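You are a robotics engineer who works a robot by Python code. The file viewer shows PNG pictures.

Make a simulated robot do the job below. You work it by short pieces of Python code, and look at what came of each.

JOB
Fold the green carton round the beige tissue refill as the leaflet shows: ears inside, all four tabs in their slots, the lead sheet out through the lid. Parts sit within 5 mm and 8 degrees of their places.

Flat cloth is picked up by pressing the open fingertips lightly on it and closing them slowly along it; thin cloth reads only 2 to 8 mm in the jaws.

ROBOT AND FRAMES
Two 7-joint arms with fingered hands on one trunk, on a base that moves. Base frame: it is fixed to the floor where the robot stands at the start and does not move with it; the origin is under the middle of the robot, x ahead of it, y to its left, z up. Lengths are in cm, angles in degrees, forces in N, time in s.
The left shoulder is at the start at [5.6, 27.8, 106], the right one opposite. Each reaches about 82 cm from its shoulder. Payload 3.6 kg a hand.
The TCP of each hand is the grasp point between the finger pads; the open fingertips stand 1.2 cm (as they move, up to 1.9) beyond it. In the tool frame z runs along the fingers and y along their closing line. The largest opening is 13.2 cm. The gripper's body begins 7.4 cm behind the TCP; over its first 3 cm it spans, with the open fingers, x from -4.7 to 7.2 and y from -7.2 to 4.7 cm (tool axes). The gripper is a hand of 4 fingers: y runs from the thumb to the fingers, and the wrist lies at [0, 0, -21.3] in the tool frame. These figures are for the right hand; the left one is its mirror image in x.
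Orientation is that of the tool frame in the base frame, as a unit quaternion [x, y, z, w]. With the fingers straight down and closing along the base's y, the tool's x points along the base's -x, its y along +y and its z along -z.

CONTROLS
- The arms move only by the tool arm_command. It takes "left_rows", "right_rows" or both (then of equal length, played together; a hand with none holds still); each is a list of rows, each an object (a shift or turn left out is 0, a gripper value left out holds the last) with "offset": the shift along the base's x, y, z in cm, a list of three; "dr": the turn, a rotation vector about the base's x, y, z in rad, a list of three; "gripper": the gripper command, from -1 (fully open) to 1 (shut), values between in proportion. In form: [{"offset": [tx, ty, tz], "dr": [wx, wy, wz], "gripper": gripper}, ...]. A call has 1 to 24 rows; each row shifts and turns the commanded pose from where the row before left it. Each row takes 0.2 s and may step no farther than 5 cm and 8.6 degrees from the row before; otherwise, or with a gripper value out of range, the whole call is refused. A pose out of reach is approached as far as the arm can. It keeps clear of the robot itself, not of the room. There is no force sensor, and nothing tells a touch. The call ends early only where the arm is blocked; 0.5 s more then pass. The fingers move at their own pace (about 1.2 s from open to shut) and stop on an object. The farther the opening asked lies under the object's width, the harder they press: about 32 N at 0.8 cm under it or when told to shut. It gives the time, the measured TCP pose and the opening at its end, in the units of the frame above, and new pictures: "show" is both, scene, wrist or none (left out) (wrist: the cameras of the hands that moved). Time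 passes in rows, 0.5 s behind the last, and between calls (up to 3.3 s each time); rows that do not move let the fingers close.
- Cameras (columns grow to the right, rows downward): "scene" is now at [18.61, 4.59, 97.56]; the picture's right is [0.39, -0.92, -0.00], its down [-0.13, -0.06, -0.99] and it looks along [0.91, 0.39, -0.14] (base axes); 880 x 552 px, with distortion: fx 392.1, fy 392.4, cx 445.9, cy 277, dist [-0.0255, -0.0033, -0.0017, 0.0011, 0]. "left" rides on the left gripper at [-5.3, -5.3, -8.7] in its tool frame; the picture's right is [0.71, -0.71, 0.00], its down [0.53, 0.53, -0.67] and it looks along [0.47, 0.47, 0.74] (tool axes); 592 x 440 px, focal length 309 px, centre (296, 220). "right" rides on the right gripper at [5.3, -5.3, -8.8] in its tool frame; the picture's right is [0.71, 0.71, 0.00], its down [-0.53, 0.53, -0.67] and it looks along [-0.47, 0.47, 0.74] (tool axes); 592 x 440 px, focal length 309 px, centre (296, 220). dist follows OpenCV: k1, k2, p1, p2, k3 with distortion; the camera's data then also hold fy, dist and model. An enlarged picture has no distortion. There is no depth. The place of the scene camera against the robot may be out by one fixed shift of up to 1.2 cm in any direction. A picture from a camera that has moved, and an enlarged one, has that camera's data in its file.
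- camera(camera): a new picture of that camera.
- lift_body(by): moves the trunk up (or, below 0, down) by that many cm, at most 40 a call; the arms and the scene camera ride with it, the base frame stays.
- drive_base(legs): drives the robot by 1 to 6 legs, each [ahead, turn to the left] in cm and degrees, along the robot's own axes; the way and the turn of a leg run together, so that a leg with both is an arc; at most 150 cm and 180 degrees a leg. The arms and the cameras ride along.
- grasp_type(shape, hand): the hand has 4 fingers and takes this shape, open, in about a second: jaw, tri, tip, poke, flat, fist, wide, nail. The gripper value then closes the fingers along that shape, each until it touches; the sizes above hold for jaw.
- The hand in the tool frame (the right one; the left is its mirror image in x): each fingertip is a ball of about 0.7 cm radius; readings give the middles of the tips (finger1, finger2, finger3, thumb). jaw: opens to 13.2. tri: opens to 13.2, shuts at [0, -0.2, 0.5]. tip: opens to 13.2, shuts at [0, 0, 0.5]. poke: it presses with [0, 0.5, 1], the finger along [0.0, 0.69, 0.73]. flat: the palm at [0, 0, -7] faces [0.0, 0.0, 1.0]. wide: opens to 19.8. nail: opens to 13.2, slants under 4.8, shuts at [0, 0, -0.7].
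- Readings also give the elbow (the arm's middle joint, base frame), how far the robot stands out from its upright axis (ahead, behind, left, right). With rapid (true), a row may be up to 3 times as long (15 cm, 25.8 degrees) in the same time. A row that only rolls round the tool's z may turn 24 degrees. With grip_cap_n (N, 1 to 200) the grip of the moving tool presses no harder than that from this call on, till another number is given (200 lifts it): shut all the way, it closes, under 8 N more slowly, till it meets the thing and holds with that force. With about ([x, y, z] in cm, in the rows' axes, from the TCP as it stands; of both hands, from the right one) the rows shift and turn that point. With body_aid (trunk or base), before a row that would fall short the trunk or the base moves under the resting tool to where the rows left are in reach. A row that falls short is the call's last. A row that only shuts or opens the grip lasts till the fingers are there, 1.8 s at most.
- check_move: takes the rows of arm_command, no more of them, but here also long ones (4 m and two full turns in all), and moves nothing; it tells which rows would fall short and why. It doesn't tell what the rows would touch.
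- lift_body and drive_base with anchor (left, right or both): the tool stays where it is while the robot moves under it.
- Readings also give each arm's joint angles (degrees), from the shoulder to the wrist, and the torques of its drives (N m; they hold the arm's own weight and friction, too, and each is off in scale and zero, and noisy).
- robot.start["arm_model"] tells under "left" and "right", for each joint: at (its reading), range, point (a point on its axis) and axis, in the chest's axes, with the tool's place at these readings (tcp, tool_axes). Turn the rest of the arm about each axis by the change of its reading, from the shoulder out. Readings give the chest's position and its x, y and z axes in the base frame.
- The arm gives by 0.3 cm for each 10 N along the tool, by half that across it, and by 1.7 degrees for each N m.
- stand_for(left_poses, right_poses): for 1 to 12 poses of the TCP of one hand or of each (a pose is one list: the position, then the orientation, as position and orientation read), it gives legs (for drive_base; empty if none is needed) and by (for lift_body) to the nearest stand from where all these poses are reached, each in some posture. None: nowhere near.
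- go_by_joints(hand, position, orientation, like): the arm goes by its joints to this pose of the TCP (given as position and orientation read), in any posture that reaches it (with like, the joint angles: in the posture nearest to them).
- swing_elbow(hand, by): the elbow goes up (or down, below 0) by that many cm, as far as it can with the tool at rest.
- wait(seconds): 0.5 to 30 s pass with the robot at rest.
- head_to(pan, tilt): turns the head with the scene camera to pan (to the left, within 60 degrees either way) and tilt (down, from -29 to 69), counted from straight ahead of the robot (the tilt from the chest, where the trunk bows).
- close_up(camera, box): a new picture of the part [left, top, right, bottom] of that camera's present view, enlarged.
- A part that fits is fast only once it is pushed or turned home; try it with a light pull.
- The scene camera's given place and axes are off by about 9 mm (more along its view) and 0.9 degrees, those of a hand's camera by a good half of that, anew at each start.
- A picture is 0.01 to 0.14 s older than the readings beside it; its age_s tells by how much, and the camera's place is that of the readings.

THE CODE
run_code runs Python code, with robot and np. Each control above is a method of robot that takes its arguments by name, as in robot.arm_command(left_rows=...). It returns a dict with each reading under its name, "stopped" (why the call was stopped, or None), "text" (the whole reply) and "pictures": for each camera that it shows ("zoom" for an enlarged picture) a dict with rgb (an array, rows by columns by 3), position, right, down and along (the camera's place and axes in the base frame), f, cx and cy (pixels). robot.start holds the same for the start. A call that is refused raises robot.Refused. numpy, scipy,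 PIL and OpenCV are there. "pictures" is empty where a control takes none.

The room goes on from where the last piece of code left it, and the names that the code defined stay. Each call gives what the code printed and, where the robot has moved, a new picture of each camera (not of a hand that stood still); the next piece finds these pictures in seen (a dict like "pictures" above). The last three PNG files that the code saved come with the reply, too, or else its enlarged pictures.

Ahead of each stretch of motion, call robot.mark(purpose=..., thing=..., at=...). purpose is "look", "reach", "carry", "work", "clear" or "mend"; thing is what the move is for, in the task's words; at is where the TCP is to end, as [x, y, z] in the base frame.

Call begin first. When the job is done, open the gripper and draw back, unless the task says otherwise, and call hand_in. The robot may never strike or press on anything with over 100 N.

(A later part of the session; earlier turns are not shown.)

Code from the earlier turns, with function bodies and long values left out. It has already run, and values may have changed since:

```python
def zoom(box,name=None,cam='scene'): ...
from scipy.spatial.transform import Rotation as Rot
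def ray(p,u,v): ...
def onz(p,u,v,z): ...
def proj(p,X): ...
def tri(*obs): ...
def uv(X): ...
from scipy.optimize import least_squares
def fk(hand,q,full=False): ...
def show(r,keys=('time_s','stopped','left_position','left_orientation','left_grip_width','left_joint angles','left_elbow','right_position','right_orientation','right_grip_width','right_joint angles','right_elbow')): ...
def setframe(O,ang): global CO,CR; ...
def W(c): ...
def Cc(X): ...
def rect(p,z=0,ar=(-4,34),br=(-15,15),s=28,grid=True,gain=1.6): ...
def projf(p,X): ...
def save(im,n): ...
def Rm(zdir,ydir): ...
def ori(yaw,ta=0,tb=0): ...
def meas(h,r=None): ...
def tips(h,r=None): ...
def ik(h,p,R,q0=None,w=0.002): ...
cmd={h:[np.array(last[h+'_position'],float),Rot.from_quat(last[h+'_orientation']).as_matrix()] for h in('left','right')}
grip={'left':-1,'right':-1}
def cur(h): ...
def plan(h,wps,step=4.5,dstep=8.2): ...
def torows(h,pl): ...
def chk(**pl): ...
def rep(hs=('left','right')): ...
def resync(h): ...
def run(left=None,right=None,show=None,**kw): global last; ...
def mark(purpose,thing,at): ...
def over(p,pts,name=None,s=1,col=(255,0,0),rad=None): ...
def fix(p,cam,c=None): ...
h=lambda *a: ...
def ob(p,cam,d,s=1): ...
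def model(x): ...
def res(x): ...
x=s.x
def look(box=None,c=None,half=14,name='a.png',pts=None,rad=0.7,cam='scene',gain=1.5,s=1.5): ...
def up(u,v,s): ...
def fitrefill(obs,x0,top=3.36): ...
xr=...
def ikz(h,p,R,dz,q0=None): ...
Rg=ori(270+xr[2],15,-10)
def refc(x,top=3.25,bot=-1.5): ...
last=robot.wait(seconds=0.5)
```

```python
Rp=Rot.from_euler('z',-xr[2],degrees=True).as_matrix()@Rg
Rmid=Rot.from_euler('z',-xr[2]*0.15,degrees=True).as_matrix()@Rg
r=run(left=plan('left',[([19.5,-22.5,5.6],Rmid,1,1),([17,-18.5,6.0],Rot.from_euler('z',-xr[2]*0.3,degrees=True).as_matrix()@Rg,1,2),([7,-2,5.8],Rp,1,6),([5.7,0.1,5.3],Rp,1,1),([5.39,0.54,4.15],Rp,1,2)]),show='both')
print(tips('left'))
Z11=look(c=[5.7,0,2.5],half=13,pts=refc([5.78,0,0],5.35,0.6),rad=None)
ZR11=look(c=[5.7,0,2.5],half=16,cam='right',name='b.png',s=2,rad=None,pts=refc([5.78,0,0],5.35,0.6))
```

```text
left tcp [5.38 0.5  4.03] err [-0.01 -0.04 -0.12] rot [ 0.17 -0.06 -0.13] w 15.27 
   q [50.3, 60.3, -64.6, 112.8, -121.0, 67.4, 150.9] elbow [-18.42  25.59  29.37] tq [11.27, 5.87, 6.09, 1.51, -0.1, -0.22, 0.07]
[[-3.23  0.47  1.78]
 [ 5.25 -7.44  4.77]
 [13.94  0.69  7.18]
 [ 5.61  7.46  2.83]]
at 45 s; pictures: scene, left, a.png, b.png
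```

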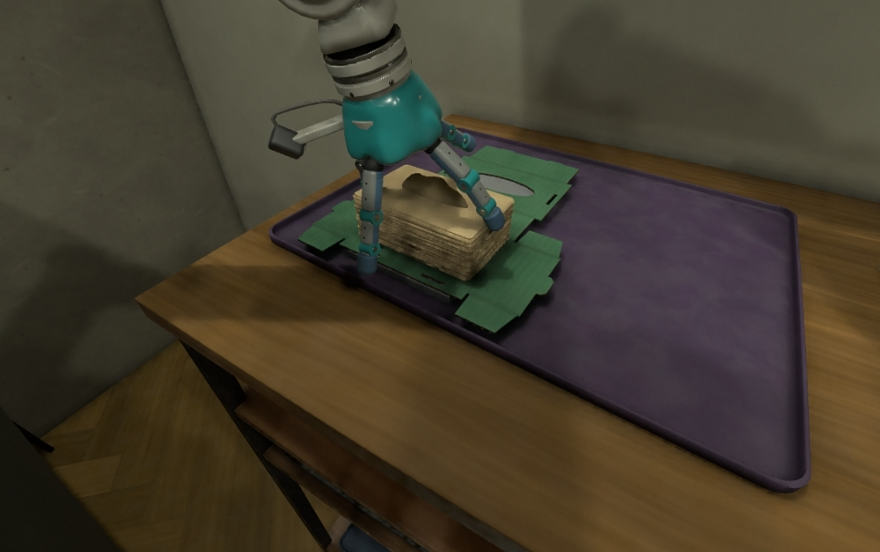

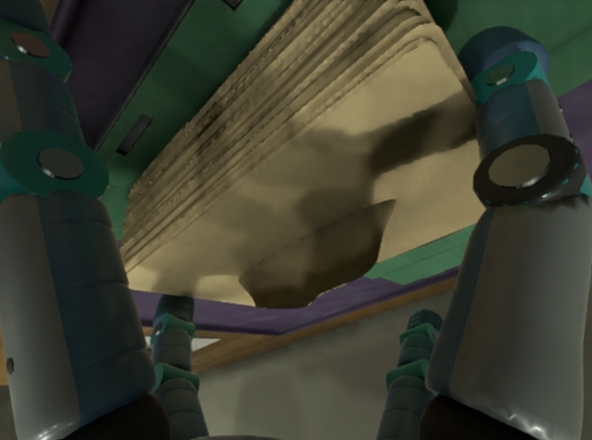

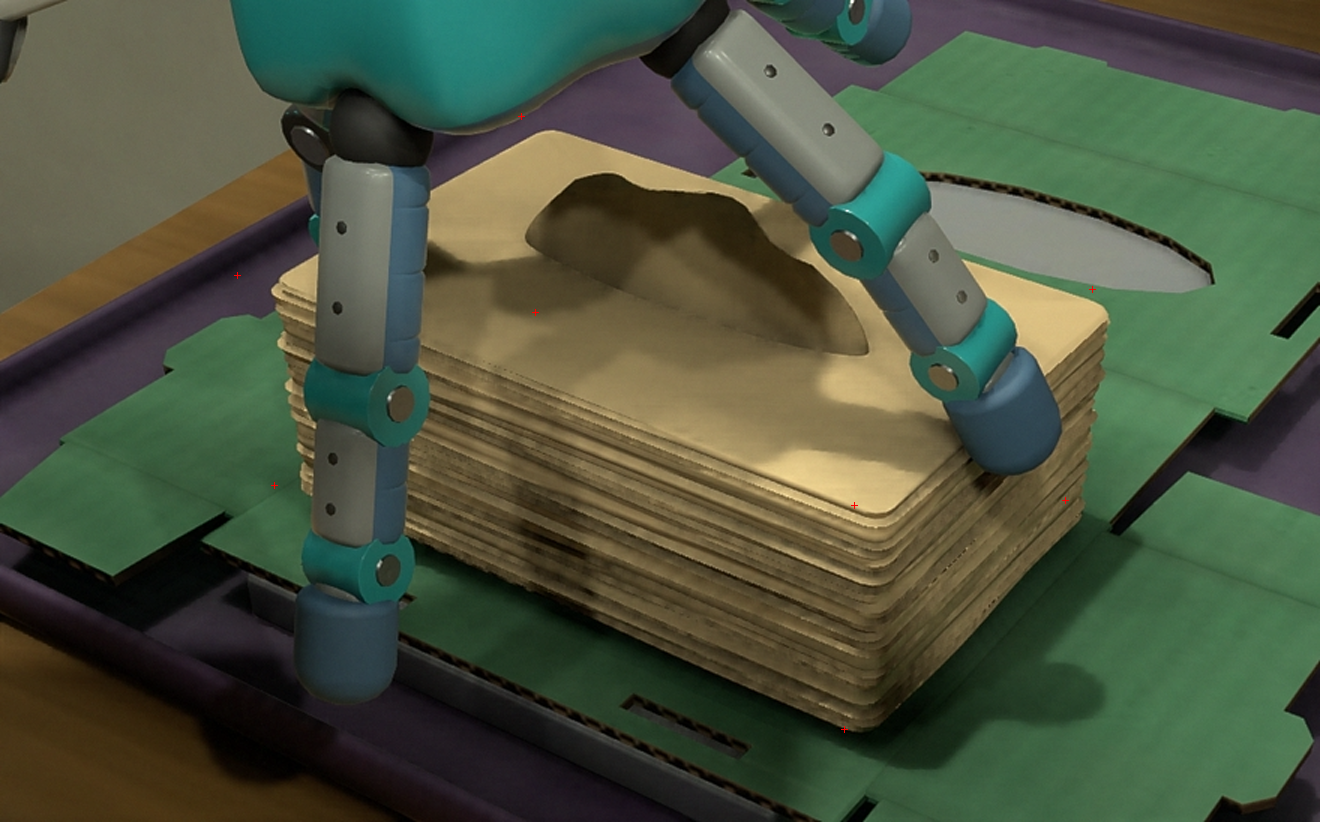

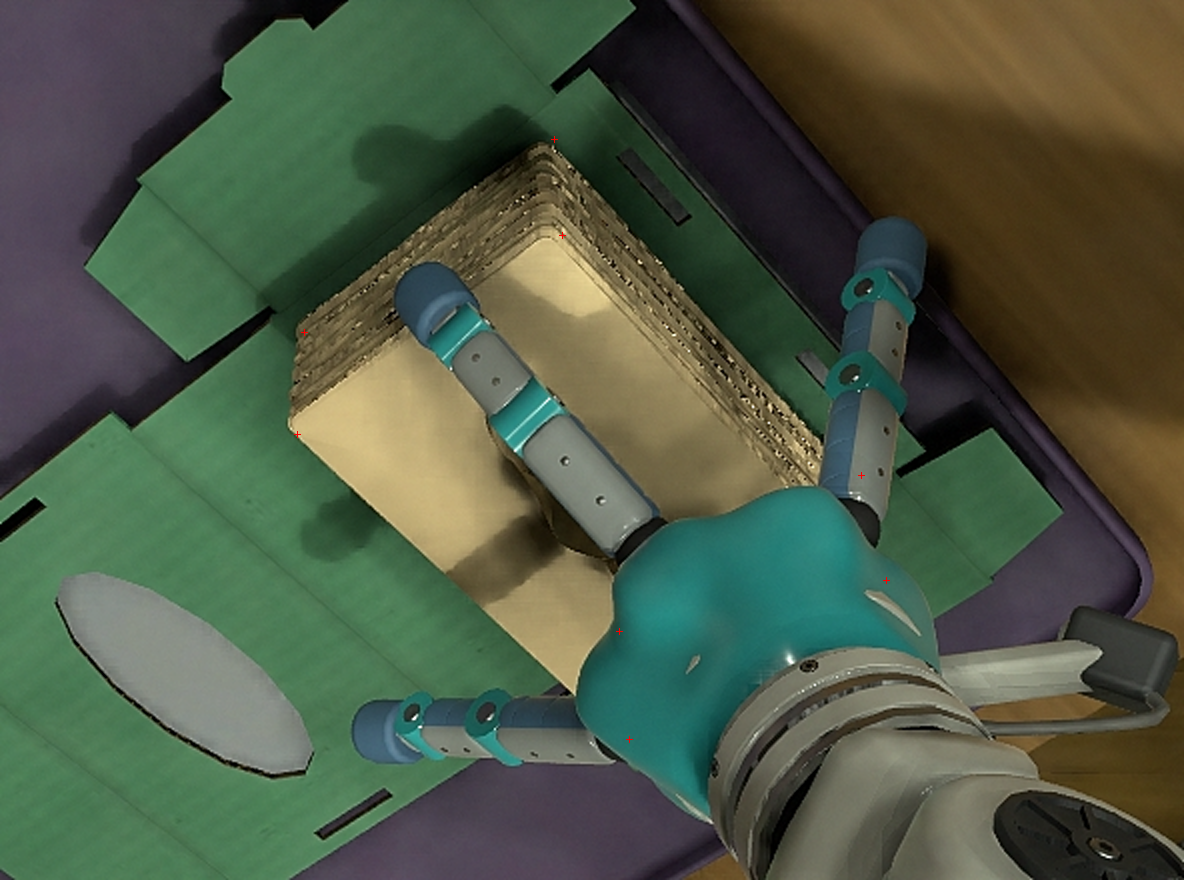

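```python
PM={k:Cc(v) for k,v in model(x).items() if k[0]!='r'}
def adjust(p,d,s):
    "turn the camera slightly so that known carton points match"
    def mk(c): return fix(p,None,np.r_[0,0,0,c])
    so=least_squares(lambda c:np.r_[np.concatenate([projf(mk(c),W(PM[k] if isinstance(k,str) else k))[0]-up(*v,s) for k,v in d.items()]),0.5*c],np.zeros(3)); print('adj',so.x,so.fun[:-3]); return mk(so.x)
A1=adjust(Z11,dict(bFL=(201,540),lidBR=(1247,414),earBRi=(1192,472),earFLi=(112,574),fwL=(967,31),lidTL=(852,85)),1.5)
A2=adjust(ZR11,dict(bFR=(589,68),earBRi=(189,361),earBRo=(86,266),lidBR=(114,415),earFRi=(635,8),earFLi=(993,427),earFLo=(1063,511)),2)
def fit6(obs,x0):
    def P(x,k):
        sa,sb=dict(r1=(-1,1),r2=(1,1),r3=(1,-1),r4=(-1,-1))[k[:2]]
        return x[:3]+Rot.from_rotvec(np.radians(x[3:6])).apply([sa*x[6],sb*x[7],x[8] if len(k)==2 else 0])
    s=least_squares(lambda x:np.r_[np.concatenate([projf(p,W(P(x,k)))[0]-uv_ for p,k,uv_ in obs]),0.3*(x-x0)],x0); print(s.fun[:-9]); return s.x
o=[(A1,k,up(*v,1.5)) for k,v in dict(r1=(270,281),r2=(548,126),r3=(1115,308),r4=(886,521),r4b=(866,738),r3b=(1087,514),r1b=(297,493)).items()]+[(A2,k,up(*v,2)) for k,v in dict(r4=(553,229),r3=(286,424),r4b=(545,139),r3b=(296,327)).items()]
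print(fit6(o,np.array([5.78,0,0.5,0,0,0,4.27,6.8,4.75])))
for n,(u,v) in dict(earcreaseR=(1110,533),earcreaseFR=(885,763)).items(): print(n,Cc(onz(A1,*up(u,v,1.5),CO[2])))
for n,(u,v) in dict(earcreaseRo=(138,179),backcr=(274,310),slot1=(628,147),slot2=(692,217),slot3=(680,225),earcreaseFL=(993,581)).items(): print(n,Cc(onz(A2,*up(u,v,2),CO[2])))
```

```text
adj [ 0.11 -0.03  0.09] [ 1.2  -0.27 -1.95  1.05 -2.44 -1.27  0.82  1.01 -0.11 -0.38  2.5  -0.22]
adj [ 0.01 -0.14 -0.05] [ 0.5   1.9  -0.54 -0.05 -0.83  0.4   0.91 -1.24  0.1  -0.14 -0.71 -0.75
  0.58 -0.21]
[-1.1   0.94  0.2   0.51  0.17 -0.46 -1.74 -0.98  0.46  0.73 -2.14 -0.56
  1.31 -2.01 -2.51 -0.68 -1.15  0.23 -0.31 -2.84 -0.49 -1.  ]
[ 6.06 -0.35  0.46  0.83  0.6  -0.04  4.28  6.75  4.7 ]
earcreaseR [10.42 -7.69  0.  ]
earcreaseFR [ 1.81 -7.47  0.  ]
earcreaseRo [ 10.53 -12.77   0.  ]
backcr [10.57 -7.68  0.  ]
slot1 [ 0.53 -5.24  0.  ]
slot2 [ 0.5  -2.59  0.  ]
slot3 [ 0.88 -2.6   0.  ]
earcreaseFL [ 1.02 12.76  0.  ]
at 45 s; pictures: none, as the robot has not moved
```

```python
p0,_=cur('left')
r=run(left=plan('left',[(p0+[-0.3,0.35,-0.2],None,1,1),(p0+[-0.3,0.35,-0.5],None,1,2)]))
mark('clear','beige tissue refill',[5,4,13])
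r=run(left=plan('left',[(None,None,-0.75,1),(p0+[-0.3,0.35,2.5],None,-0.75,2),([5,3,11],ori(270,10,-14),-0.75)]),show='both')
Z12=look(c=[5.7,0,2.5],half=14,pts=refc([5.76,0,0],4.7,0),rad=None)
```

```text
left tcp [5.08 0.86 3.67] err [-0.01 -0.03  0.02] rot [ 0.08 -0.22 -0.16] w 15.27 
   q [49.4, 60.9, -64.6, 113.1, -121.5, 66.7, 150.8] elbow [-18.68  25.84  29.67] tq [10.33, 6.69, 5.9, 1.72, 0.07, -0.21, 0.03]
left tcp [ 4.98  3.01 11.14] err [-0.02  0.01  0.14] rot [-0.05  0.08 -0.03] w 17.79 
   q [52.9, 68.7, -56.6, 111.3, -97.5, 69.3, 138.0] elbow [-20.08  27.92  33.71] tq [10.52, 6.44, 5.99, 0.54, -0.03, -0.15, 0.18]
at 48 s; pictures: scene, left, a.png
```

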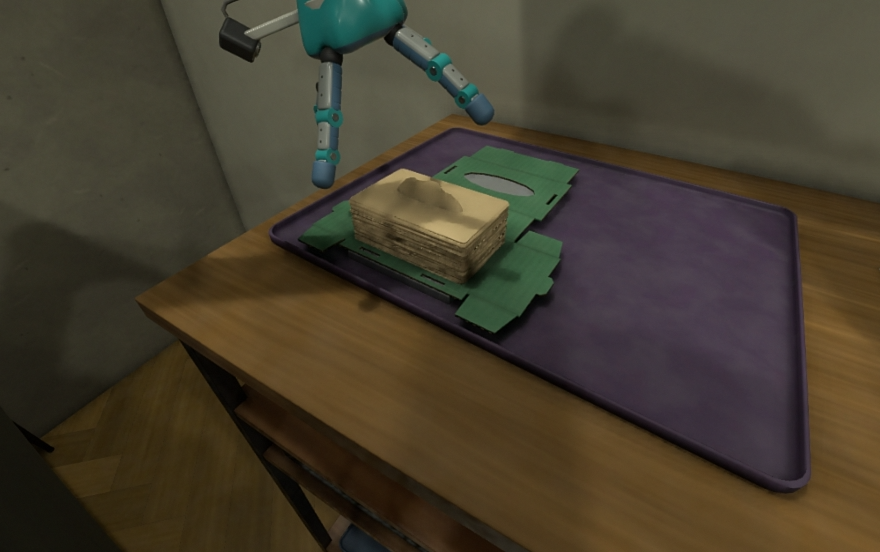

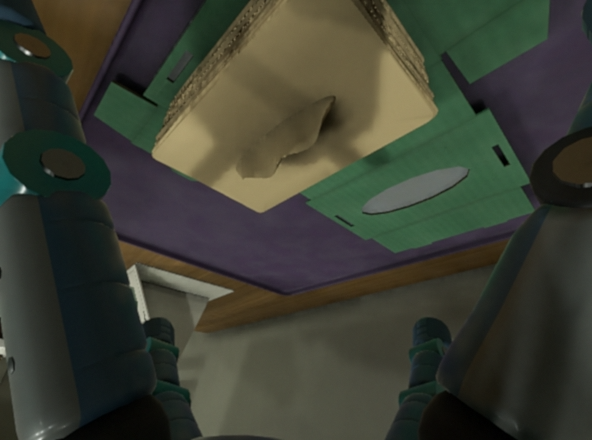

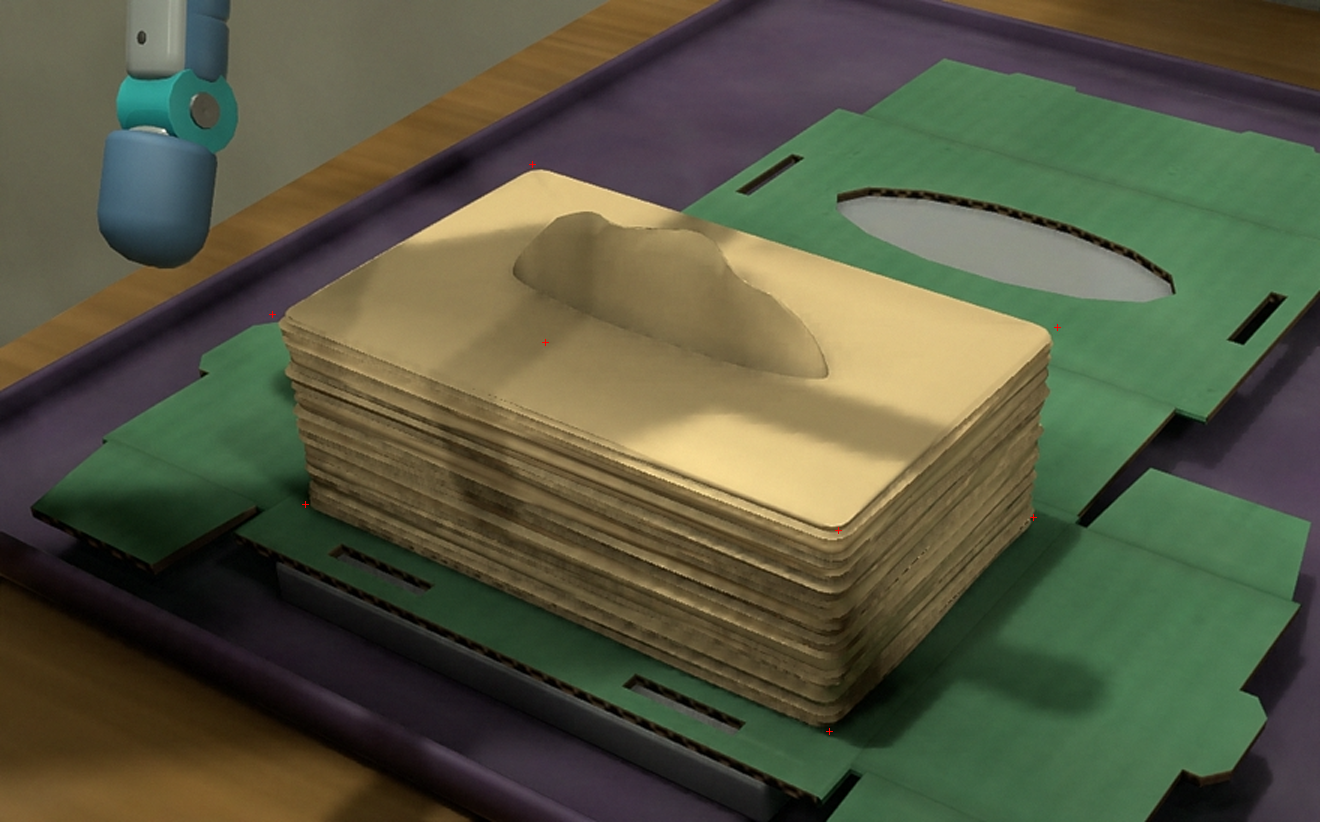

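```python
mark('reach','end walls of the green carton',[5.7,15,-0.3])
last=robot.grasp_type(shape='poke',hand='left')
last=robot.grasp_type(shape='poke',hand='right')
print(last['left_fingertips'],last['right_fingertips'],last['left_grip_width']); rep()
grip['left']=-1;grip['right']=-1
for p in ([5.7,-15,-0.3],[5.7,-8,4]):
  for ta,tb in[(0,25),(10,25),(0,15)]:
    print(p,ta,tb,ik('right',p,ori(90,ta,tb),[70,10,-70,45,110,-65,0]))
for p in ([5.7,15,-0.3],[5.7,8,4]):
  for ta,tb in[(0,-25),(10,-25),(0,-15)]:
    print(p,ta,tb,ik('left',p,ori(270,ta,tb)))
z=look(box=[190,0,560,232],pts=tips('left'))
```

```text
[[-1.81, 0.01, -2.69], [0.0, 1.87, -2.74], [1.9, 0.09, -2.71], [-0.02, 0.02, 0.52]] [[1.7, -0.03, -2.4], [0.0, 1.74, -2.45], [-1.64, 0.01, -2.41], [0.03, 0.11, 0.51]] 0.0
left tcp [ 4.96  2.98 11.15] err [-0.04 -0.02  0.15] rot [-0.04 -0.    0.2 ] w 0.0 
   q [52.9, 68.6, -56.6, 111.3, -97.6, 69.3, 138.2] elbow [-19.96  27.84  33.75] tq [11.43, 7.02, 6.35, 0.79, 0.11, -0.11, 0.15]
right tcp [ -9.48 -24.34  45.53] err [-0.    0.02  0.02] rot [-0.   -0.   -0.11] w 0.02 
   q [112.7, 23.7, -46.1, 91.0, 116.4, -115.1, 13.1] elbow [ -4.95 -49.58  53.63] tq [11.35, 4.75, 4.42, -2.32, 0.08, -0.09, -0.01]
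[5.7, -15, -0.3] 0 25 (array([ 71.55,  12.3 , -84.27,  69.54,  82.44, -49.52, -17.21]), np.float64(0.0), np.float64(0.0), array([ -3.47, -49.99,  27.82]))
[5.7, -15, -0.3] 10 25 (array([ 70.5 ,  13.81, -85.75,  78.28,  62.85, -48.48,  -1.28]), np.float64(0.0), np.float64(0.0), array([ -3.5 , -50.97,  27.4 ]))
[5.7, -15, -0.3] 0 15 (array([ 76.61,   6.61, -87.31,  62.83,  84.97, -57.49, -15.73]), np.float64(0.0), np.float64(0.0), array([ -3.65, -46.26,  29.6 ]))
[5.7, -8, 4] 0 25 (array([ 78.81,   1.21, -82.04,  56.72,  88.17, -52.84, -18.81]), np.float64(0.0), np.float64(0.0), array([ -4.44, -43.16,  30.36]))
[5.7, -8, 4] 10 25 (array([ 79.68,   3.4 , -85.95,  66.84,  71.89, -49.24,  -2.28]), np.float64(0.0), np.float64(0.0), array([ -3.93, -44.13,  30.88]))
[5.7, -8, 4] 0 15 (array([ 83.54,  -6.23, -83.98,  45.24,  91.38, -61.71, -20.85]), np.float64(0.0), np.float64(0.0), array([ -6.06, -38.94,  31.81]))
[5.7, 15, -0.3] 0 -25 (array([ 39.36,  62.02, -50.49,  73.66, -79.35,  70.97,  94.4 ]), np.float64(0.0), np.float64(0.0), array([-21.83,  27.05,  27.36]))
[5.7, 15, -0.3] 10 -25 (array([ 33.36,  66.75, -48.49,  83.03, -81.01,  58.46,  95.58]), np.float64(0.0), np.float64(0.0), array([-24.93,  28.76,  27.77]))
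[5.7, 15, -0.3] 0 -15 (array([ 43.71,  63.9 , -57.41,  80.46, -87.99,  68.98, 105.16]), np.float64(0.0), np.float64(0.0), array([-21.04,  27.23,  29.06]))
[5.7, 8, 4] 0 -25 (array([ 43.82,  63.36, -52.86,  87.71, -81.57,  69.8 , 110.26]), np.float64(0.0), np.float64(0.0), array([-20.79,  27.09,  29.11]))
[5.7, 8, 4] 10 -25 (array([ 39.43,  68.23, -52.43,  96.56, -86.39,  57.56, 113.1 ]), np.float64(0.0), np.float64(0.0), array([-23.42,  28.74,  29.75]))
[5.7, 8, 4] 0 -15 (array([ 49.  ,  63.43, -58.74,  92.16, -90.36,  71.49, 120.09]), np.float64(0.0), np.float64(0.0), array([-19.38,  26.65,  30.53]))
at 51 s; pictures: scene, right, left, a.png
```

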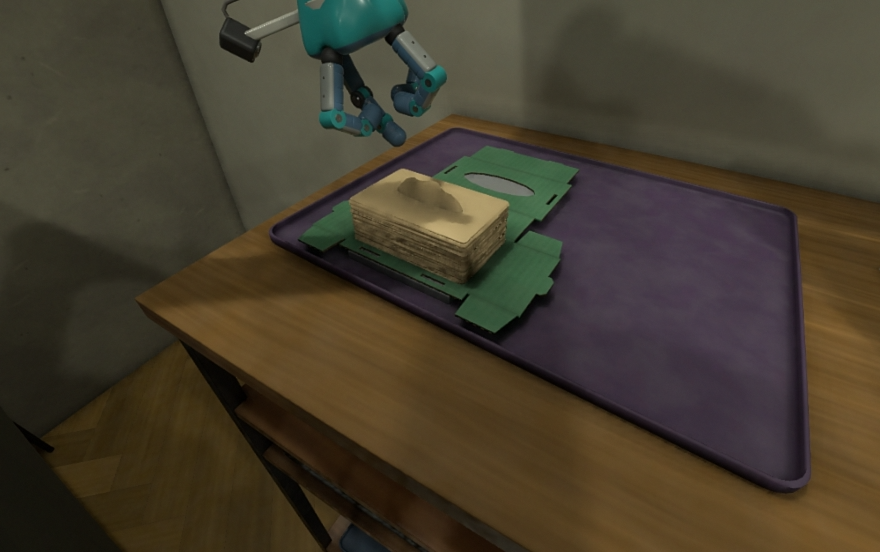

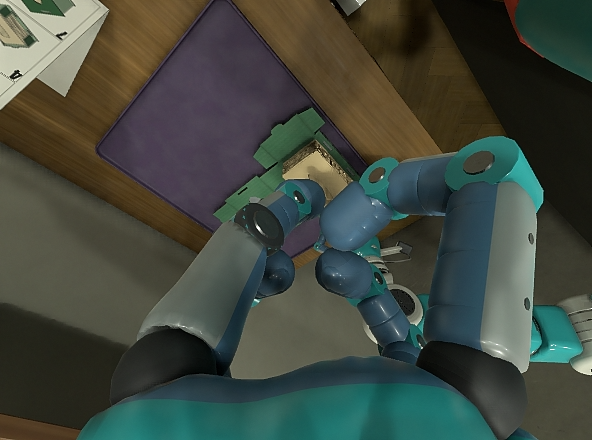

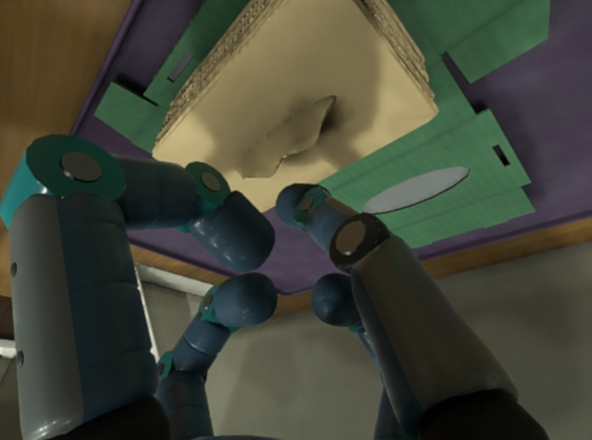

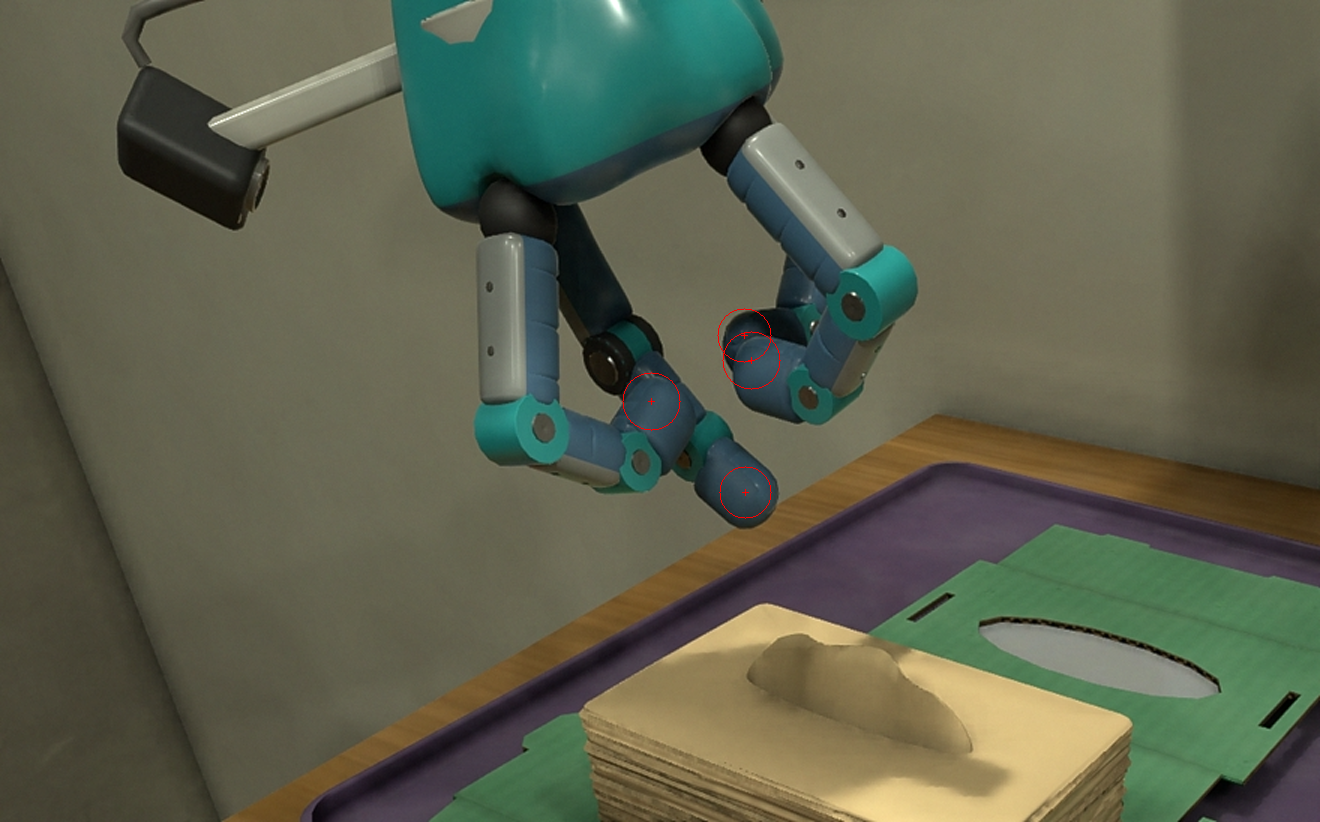

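```python
def B(p,R,g=None,n=1): return (np.array(p,float)-0.5*R[:,2],R,g,n)
RL=ori(270,0,-25); RR=ori(90,0,25)
plR=plan('right',[([-2,-24,34],ori(90,0,10)),([5,-21,14],RR),B([5.7,-16,4],RR),B([5.7,-15.2,0.5],RR,None,2)])
plL=plan('left',[([5.3,11,11],RL,None,5),B([5.7,16,4],RL,None,6),B([5.7,15.2,0.5],RL,None,2)])
print(len(plR),len(plL)); chk(left=plL,right=plR)
```

```text
14 13
left every row is in reach
left fingertips at the last pose, as now bent (base frame): [[99.7, 50.3, 91.8], [100.6, 47.9, 92.6], [103.0, 48.6, 91.8], [100.7, 48.2, 88.9]]
right every row is in reach
right fingertips at the last pose, as now bent (base frame): [[84.6, 20.9, 91.8], [86.8, 21.5, 92.5], [87.6, 19.4, 91.7], [86.7, 21.3, 89.2]]
at 51 s; pictures: scene
```

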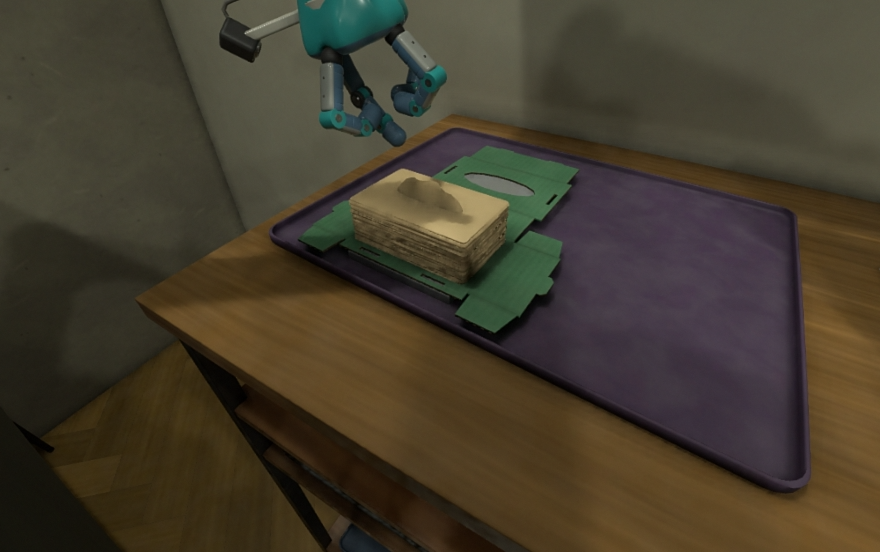

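```python
r=run(left=plL,right=plR,show='both')
print(tips('left')[3],tips('right')[3])
Z13=look(c=[5.7,-2,2],half=19,pts=[tips('left')[3],tips('right')[3]])
def cpts(): return [[a,s*b,0] for s in(1,-1) for a,b in[(4.8,13.57),(6.7,13.57),(1.03,12.77),(10.5,12.77)]]
ZL13=look(box=[100,40,440,293],cam='left',name='b.png',s=2,pts=cpts()+[tips('left')[3]],rad=None,gain=2)
ZR13=look(box=[150,40,490,293],cam='right',name='c.png',s=2,pts=cpts()+[tips('right')[3]],rad=None)
```

```text
left tcp [ 5.7  15.47  0.86] err [-0.    0.06 -0.1 ] rot [ 0.07 -0.1   0.01] w 0.0 
   q [42.1, 65.2, -54.4, 75.3, -75.7, 70.0, 94.4] elbow [-21.97  27.58  29.24] tq [11.33, 9.56, 5.72, 0.69, 0.33, 0.05, 0.13]
right tcp [  5.62 -15.33   1.24] err [-0.08  0.08  0.28] rot [-0.01 -0.14  0.07] w 0.02 
   q [68.6, 13.6, -77.0, 73.4, 76.6, -56.1, -16.0] elbow [ -3.59 -51.04  26.62] tq [14.43, 2.01, 5.09, 1.35, 0.16, 0.15, -0.01]
[ 5.68 15.23  0.39] [  5.61 -15.12   0.77]
at 55 s; pictures: scene, right, left, a.png, b.png, c.png
```

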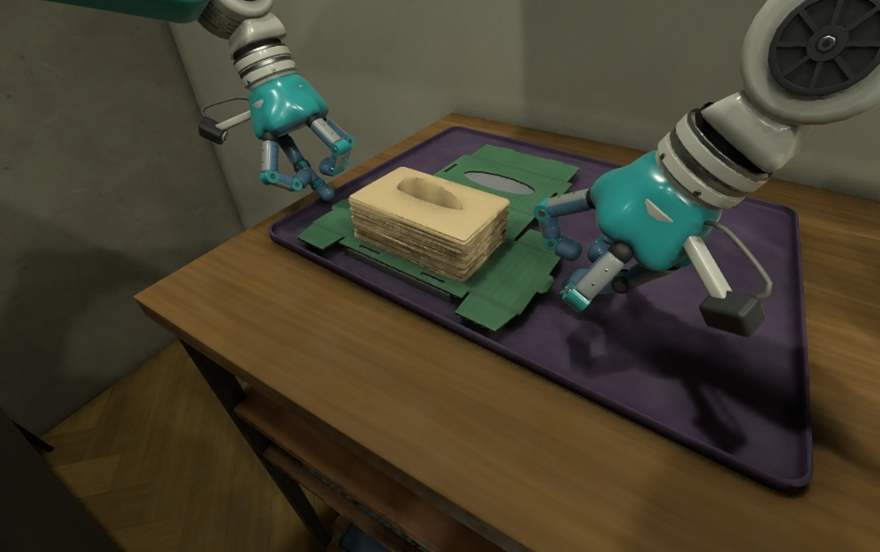

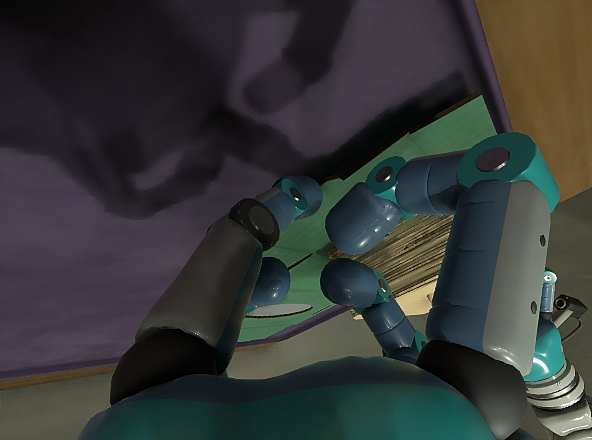

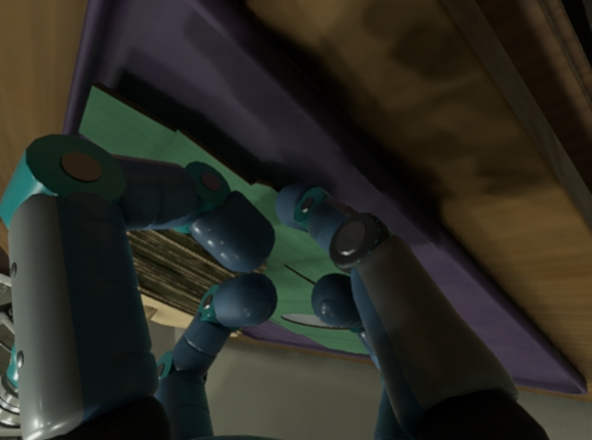

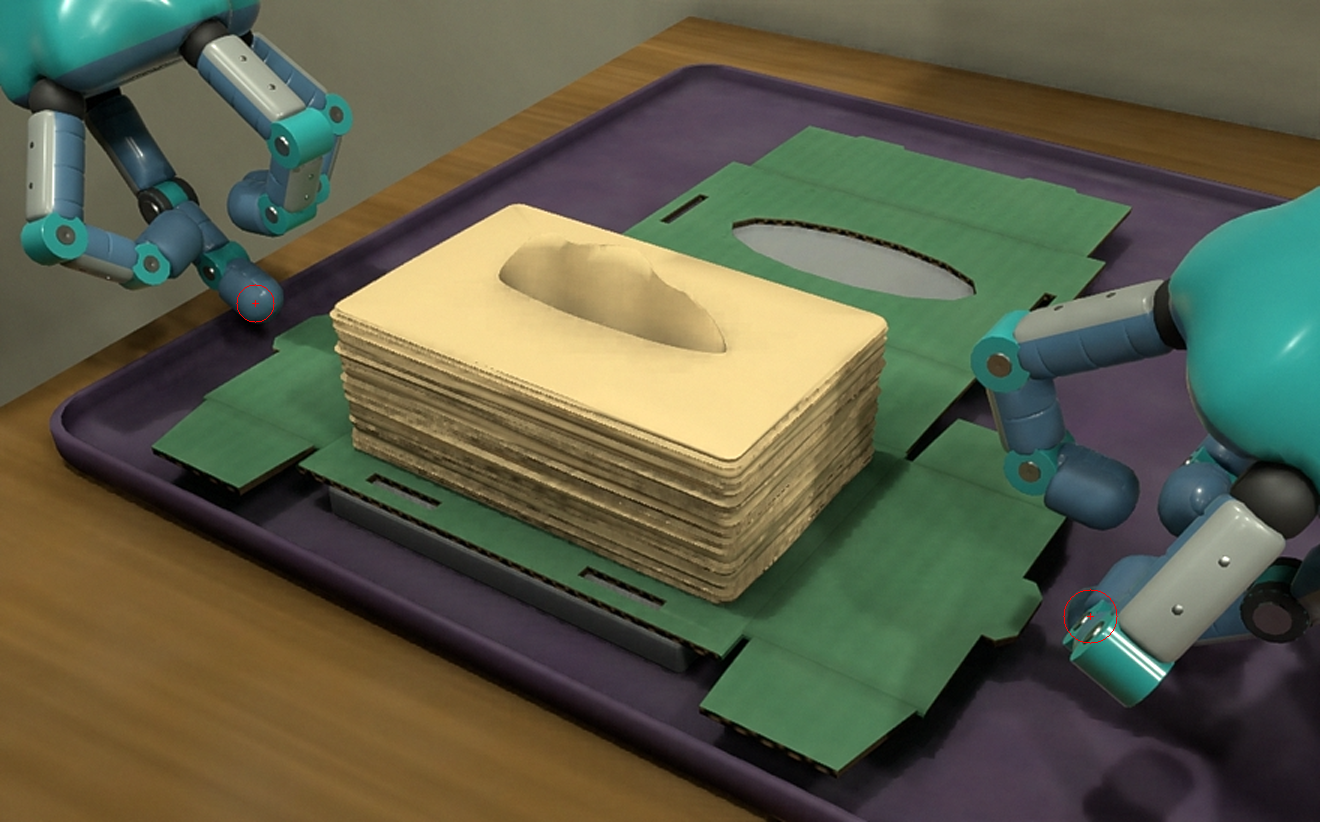

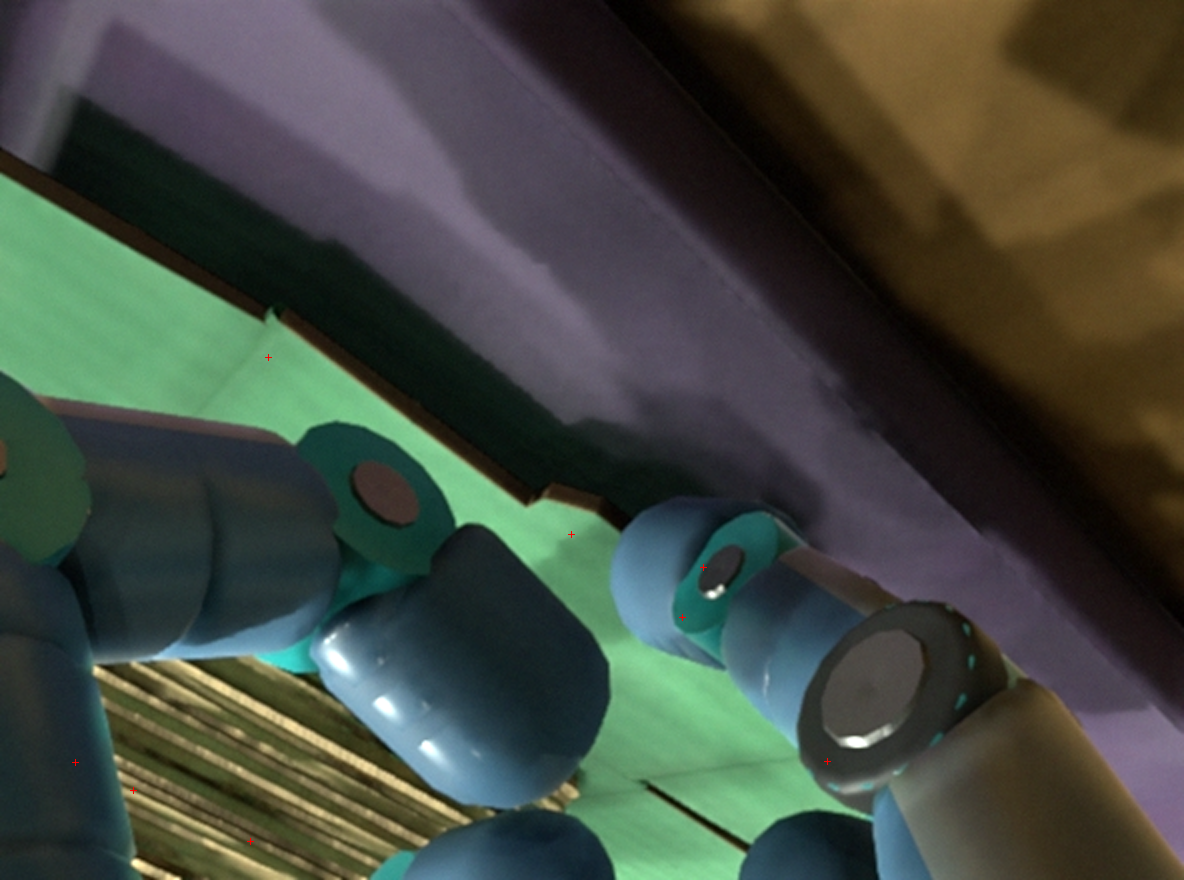

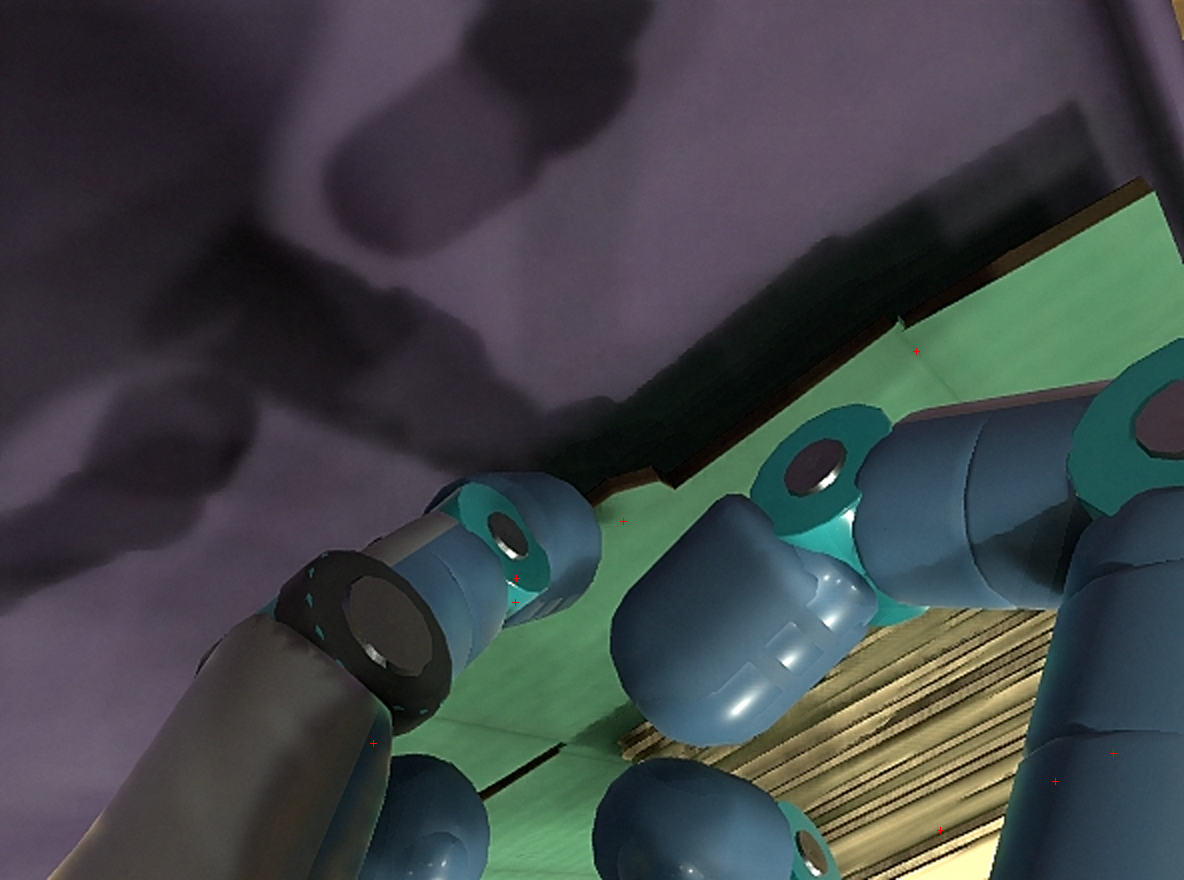

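```python
print('R edge',*(lambda t:(Cc(t[0]),t[1]))(tri((Z13,*up(921,713,1.5)),(ZR13,*up(899,320,2)))))
print('R ear',*(lambda t:(Cc(t[0]),t[1]))(tri((Z13,*up(838,769,1.5)),(ZR13,*up(1154,193,2)))))
print('R tab root',*(lambda t:(Cc(t[0]),t[1]))(tri((Z13,*up(982,636,1.5)),(ZR13,*up(676,488,2)))))
print('L edge',*(lambda t:(Cc(t[0]),t[1]))(tri((Z13,*up(205,399,1.5)),(ZL13,*up(272,313,2)))))
print('L tab root',*(lambda t:(Cc(t[0]),t[1]))(tri((Z13,*up(279,351,1.5)),(ZL13,*up(530,506,2)))))
print('R notch',*(lambda t:(Cc(t[0]),t[1]))(tri((Z13,*up(910,461,1.5)),(ZR13,*up(563,746,2)))))
print('R refill corner',*(lambda t:(Cc(t[0]),t[1]))(tri((Z13,*up(874,455,1.5)),(ZR13,*up(619,745,2)))))
for k,v in dict(bFL=(299,466),bFR=(722,654),fwL=(809,126),fwR=(1132,207)).items(): print(k,projf(Z13,W(PM[k]))[0]*1.5,v)
print('pad bottom corner',Cc(onz(Z13,*up(682,672,1.5),CO[2]-1.5)),Cc(onz(Z13,*up(331,510,1.5),CO[2]-1.5)))
```

```text
R edge [  1.06 -12.72  -0.41] [0.11, 0.11]
R ear [ -1.69 -11.87  -0.35] [0.06, 0.06]
R tab root [  4.32 -12.88  -0.26] [0.13, 0.13]
L edge [ 0.94 12.85 -0.35] [0.15, 0.15]
L tab root [ 4.46 13.   -0.29] [0.07, 0.07]
R notch [10.49 -7.79 -0.36] [0.19, 0.19]
R refill corner [ 9.87 -6.85 -0.16] [0.2, 0.2]
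bFL [297.95 460.36] (299, 466)
bFR [717.92 648.6 ] (722, 654)
fwL [809.7  122.77] (809, 126)
fwR [1132.72  203.18] (1132, 207)
pad bottom corner [ 0.08 -6.33 -1.5 ] [ 0.07  6.5  -1.5 ]
at 55 s; pictures: none, as the robot has not moved
```

```python
def trim(h,k=1.0): cmd[h][0]=cmd[h][0]+k*(np.array(last[h+'_position'])-cmd[h][0])
trim('right',0.9); trim('left',0.5)
def both(pts,a=5.7,**kw):
    L=plan('left',[B([a,p[0],p[1]],RL,None,p[2] if len(p)>2 else 1) for p in pts]); R=plan('right',[B([a,-p[0],p[1]],RR,None,p[2] if len(p)>2 else 1) for p in pts])
    r=run(left=L,right=R,**kw); print('balls',tips('left')[3],tips('right')[3]); return r
mark('work','end walls of the green carton',[5.7,8.6,4.7])
r=both([(14.9,-0.95,2),(14.05,-0.95,2)])
ZL=look(box=[100,40,440,293],cam='left',name='b.png',s=2,rad=None,gain=2)
ZR=look(box=[150,40,490,293],cam='right',name='c.png',s=2,rad=None)
Z=look(c=[5.7,-2,2],half=19)
```

```text
left tcp [ 5.69 14.35 -0.54] err [-0.01  0.09 -0.05] rot [ 0.2  -0.18  0.03] w 0.0 
   q [41.7, 63.6, -55.2, 75.3, -76.9, 68.4, 95.3] elbow [-21.46  27.15  28.08] tq [11.88, 8.09, 5.69, 1.56, 0.66, -0.11, 0.13]
right tcp [  5.74 -14.37  -0.52] err [ 0.04 -0.11 -0.03] rot [-0.01 -0.14  0.07] w 0.02 
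   q [67.5, 10.3, -77.4, 68.3, 76.4, -54.8, -18.3] elbow [ -4.18 -49.57  25.57] tq [14.72, 1.48, 5.12, 1.68, 0.17, 0.43, 0.05]
balls [ 5.66 14.18 -1.06] [  5.72 -14.2   -1.07]
at 57 s; pictures: scene, right, left, b.png, c.png, a.png
```

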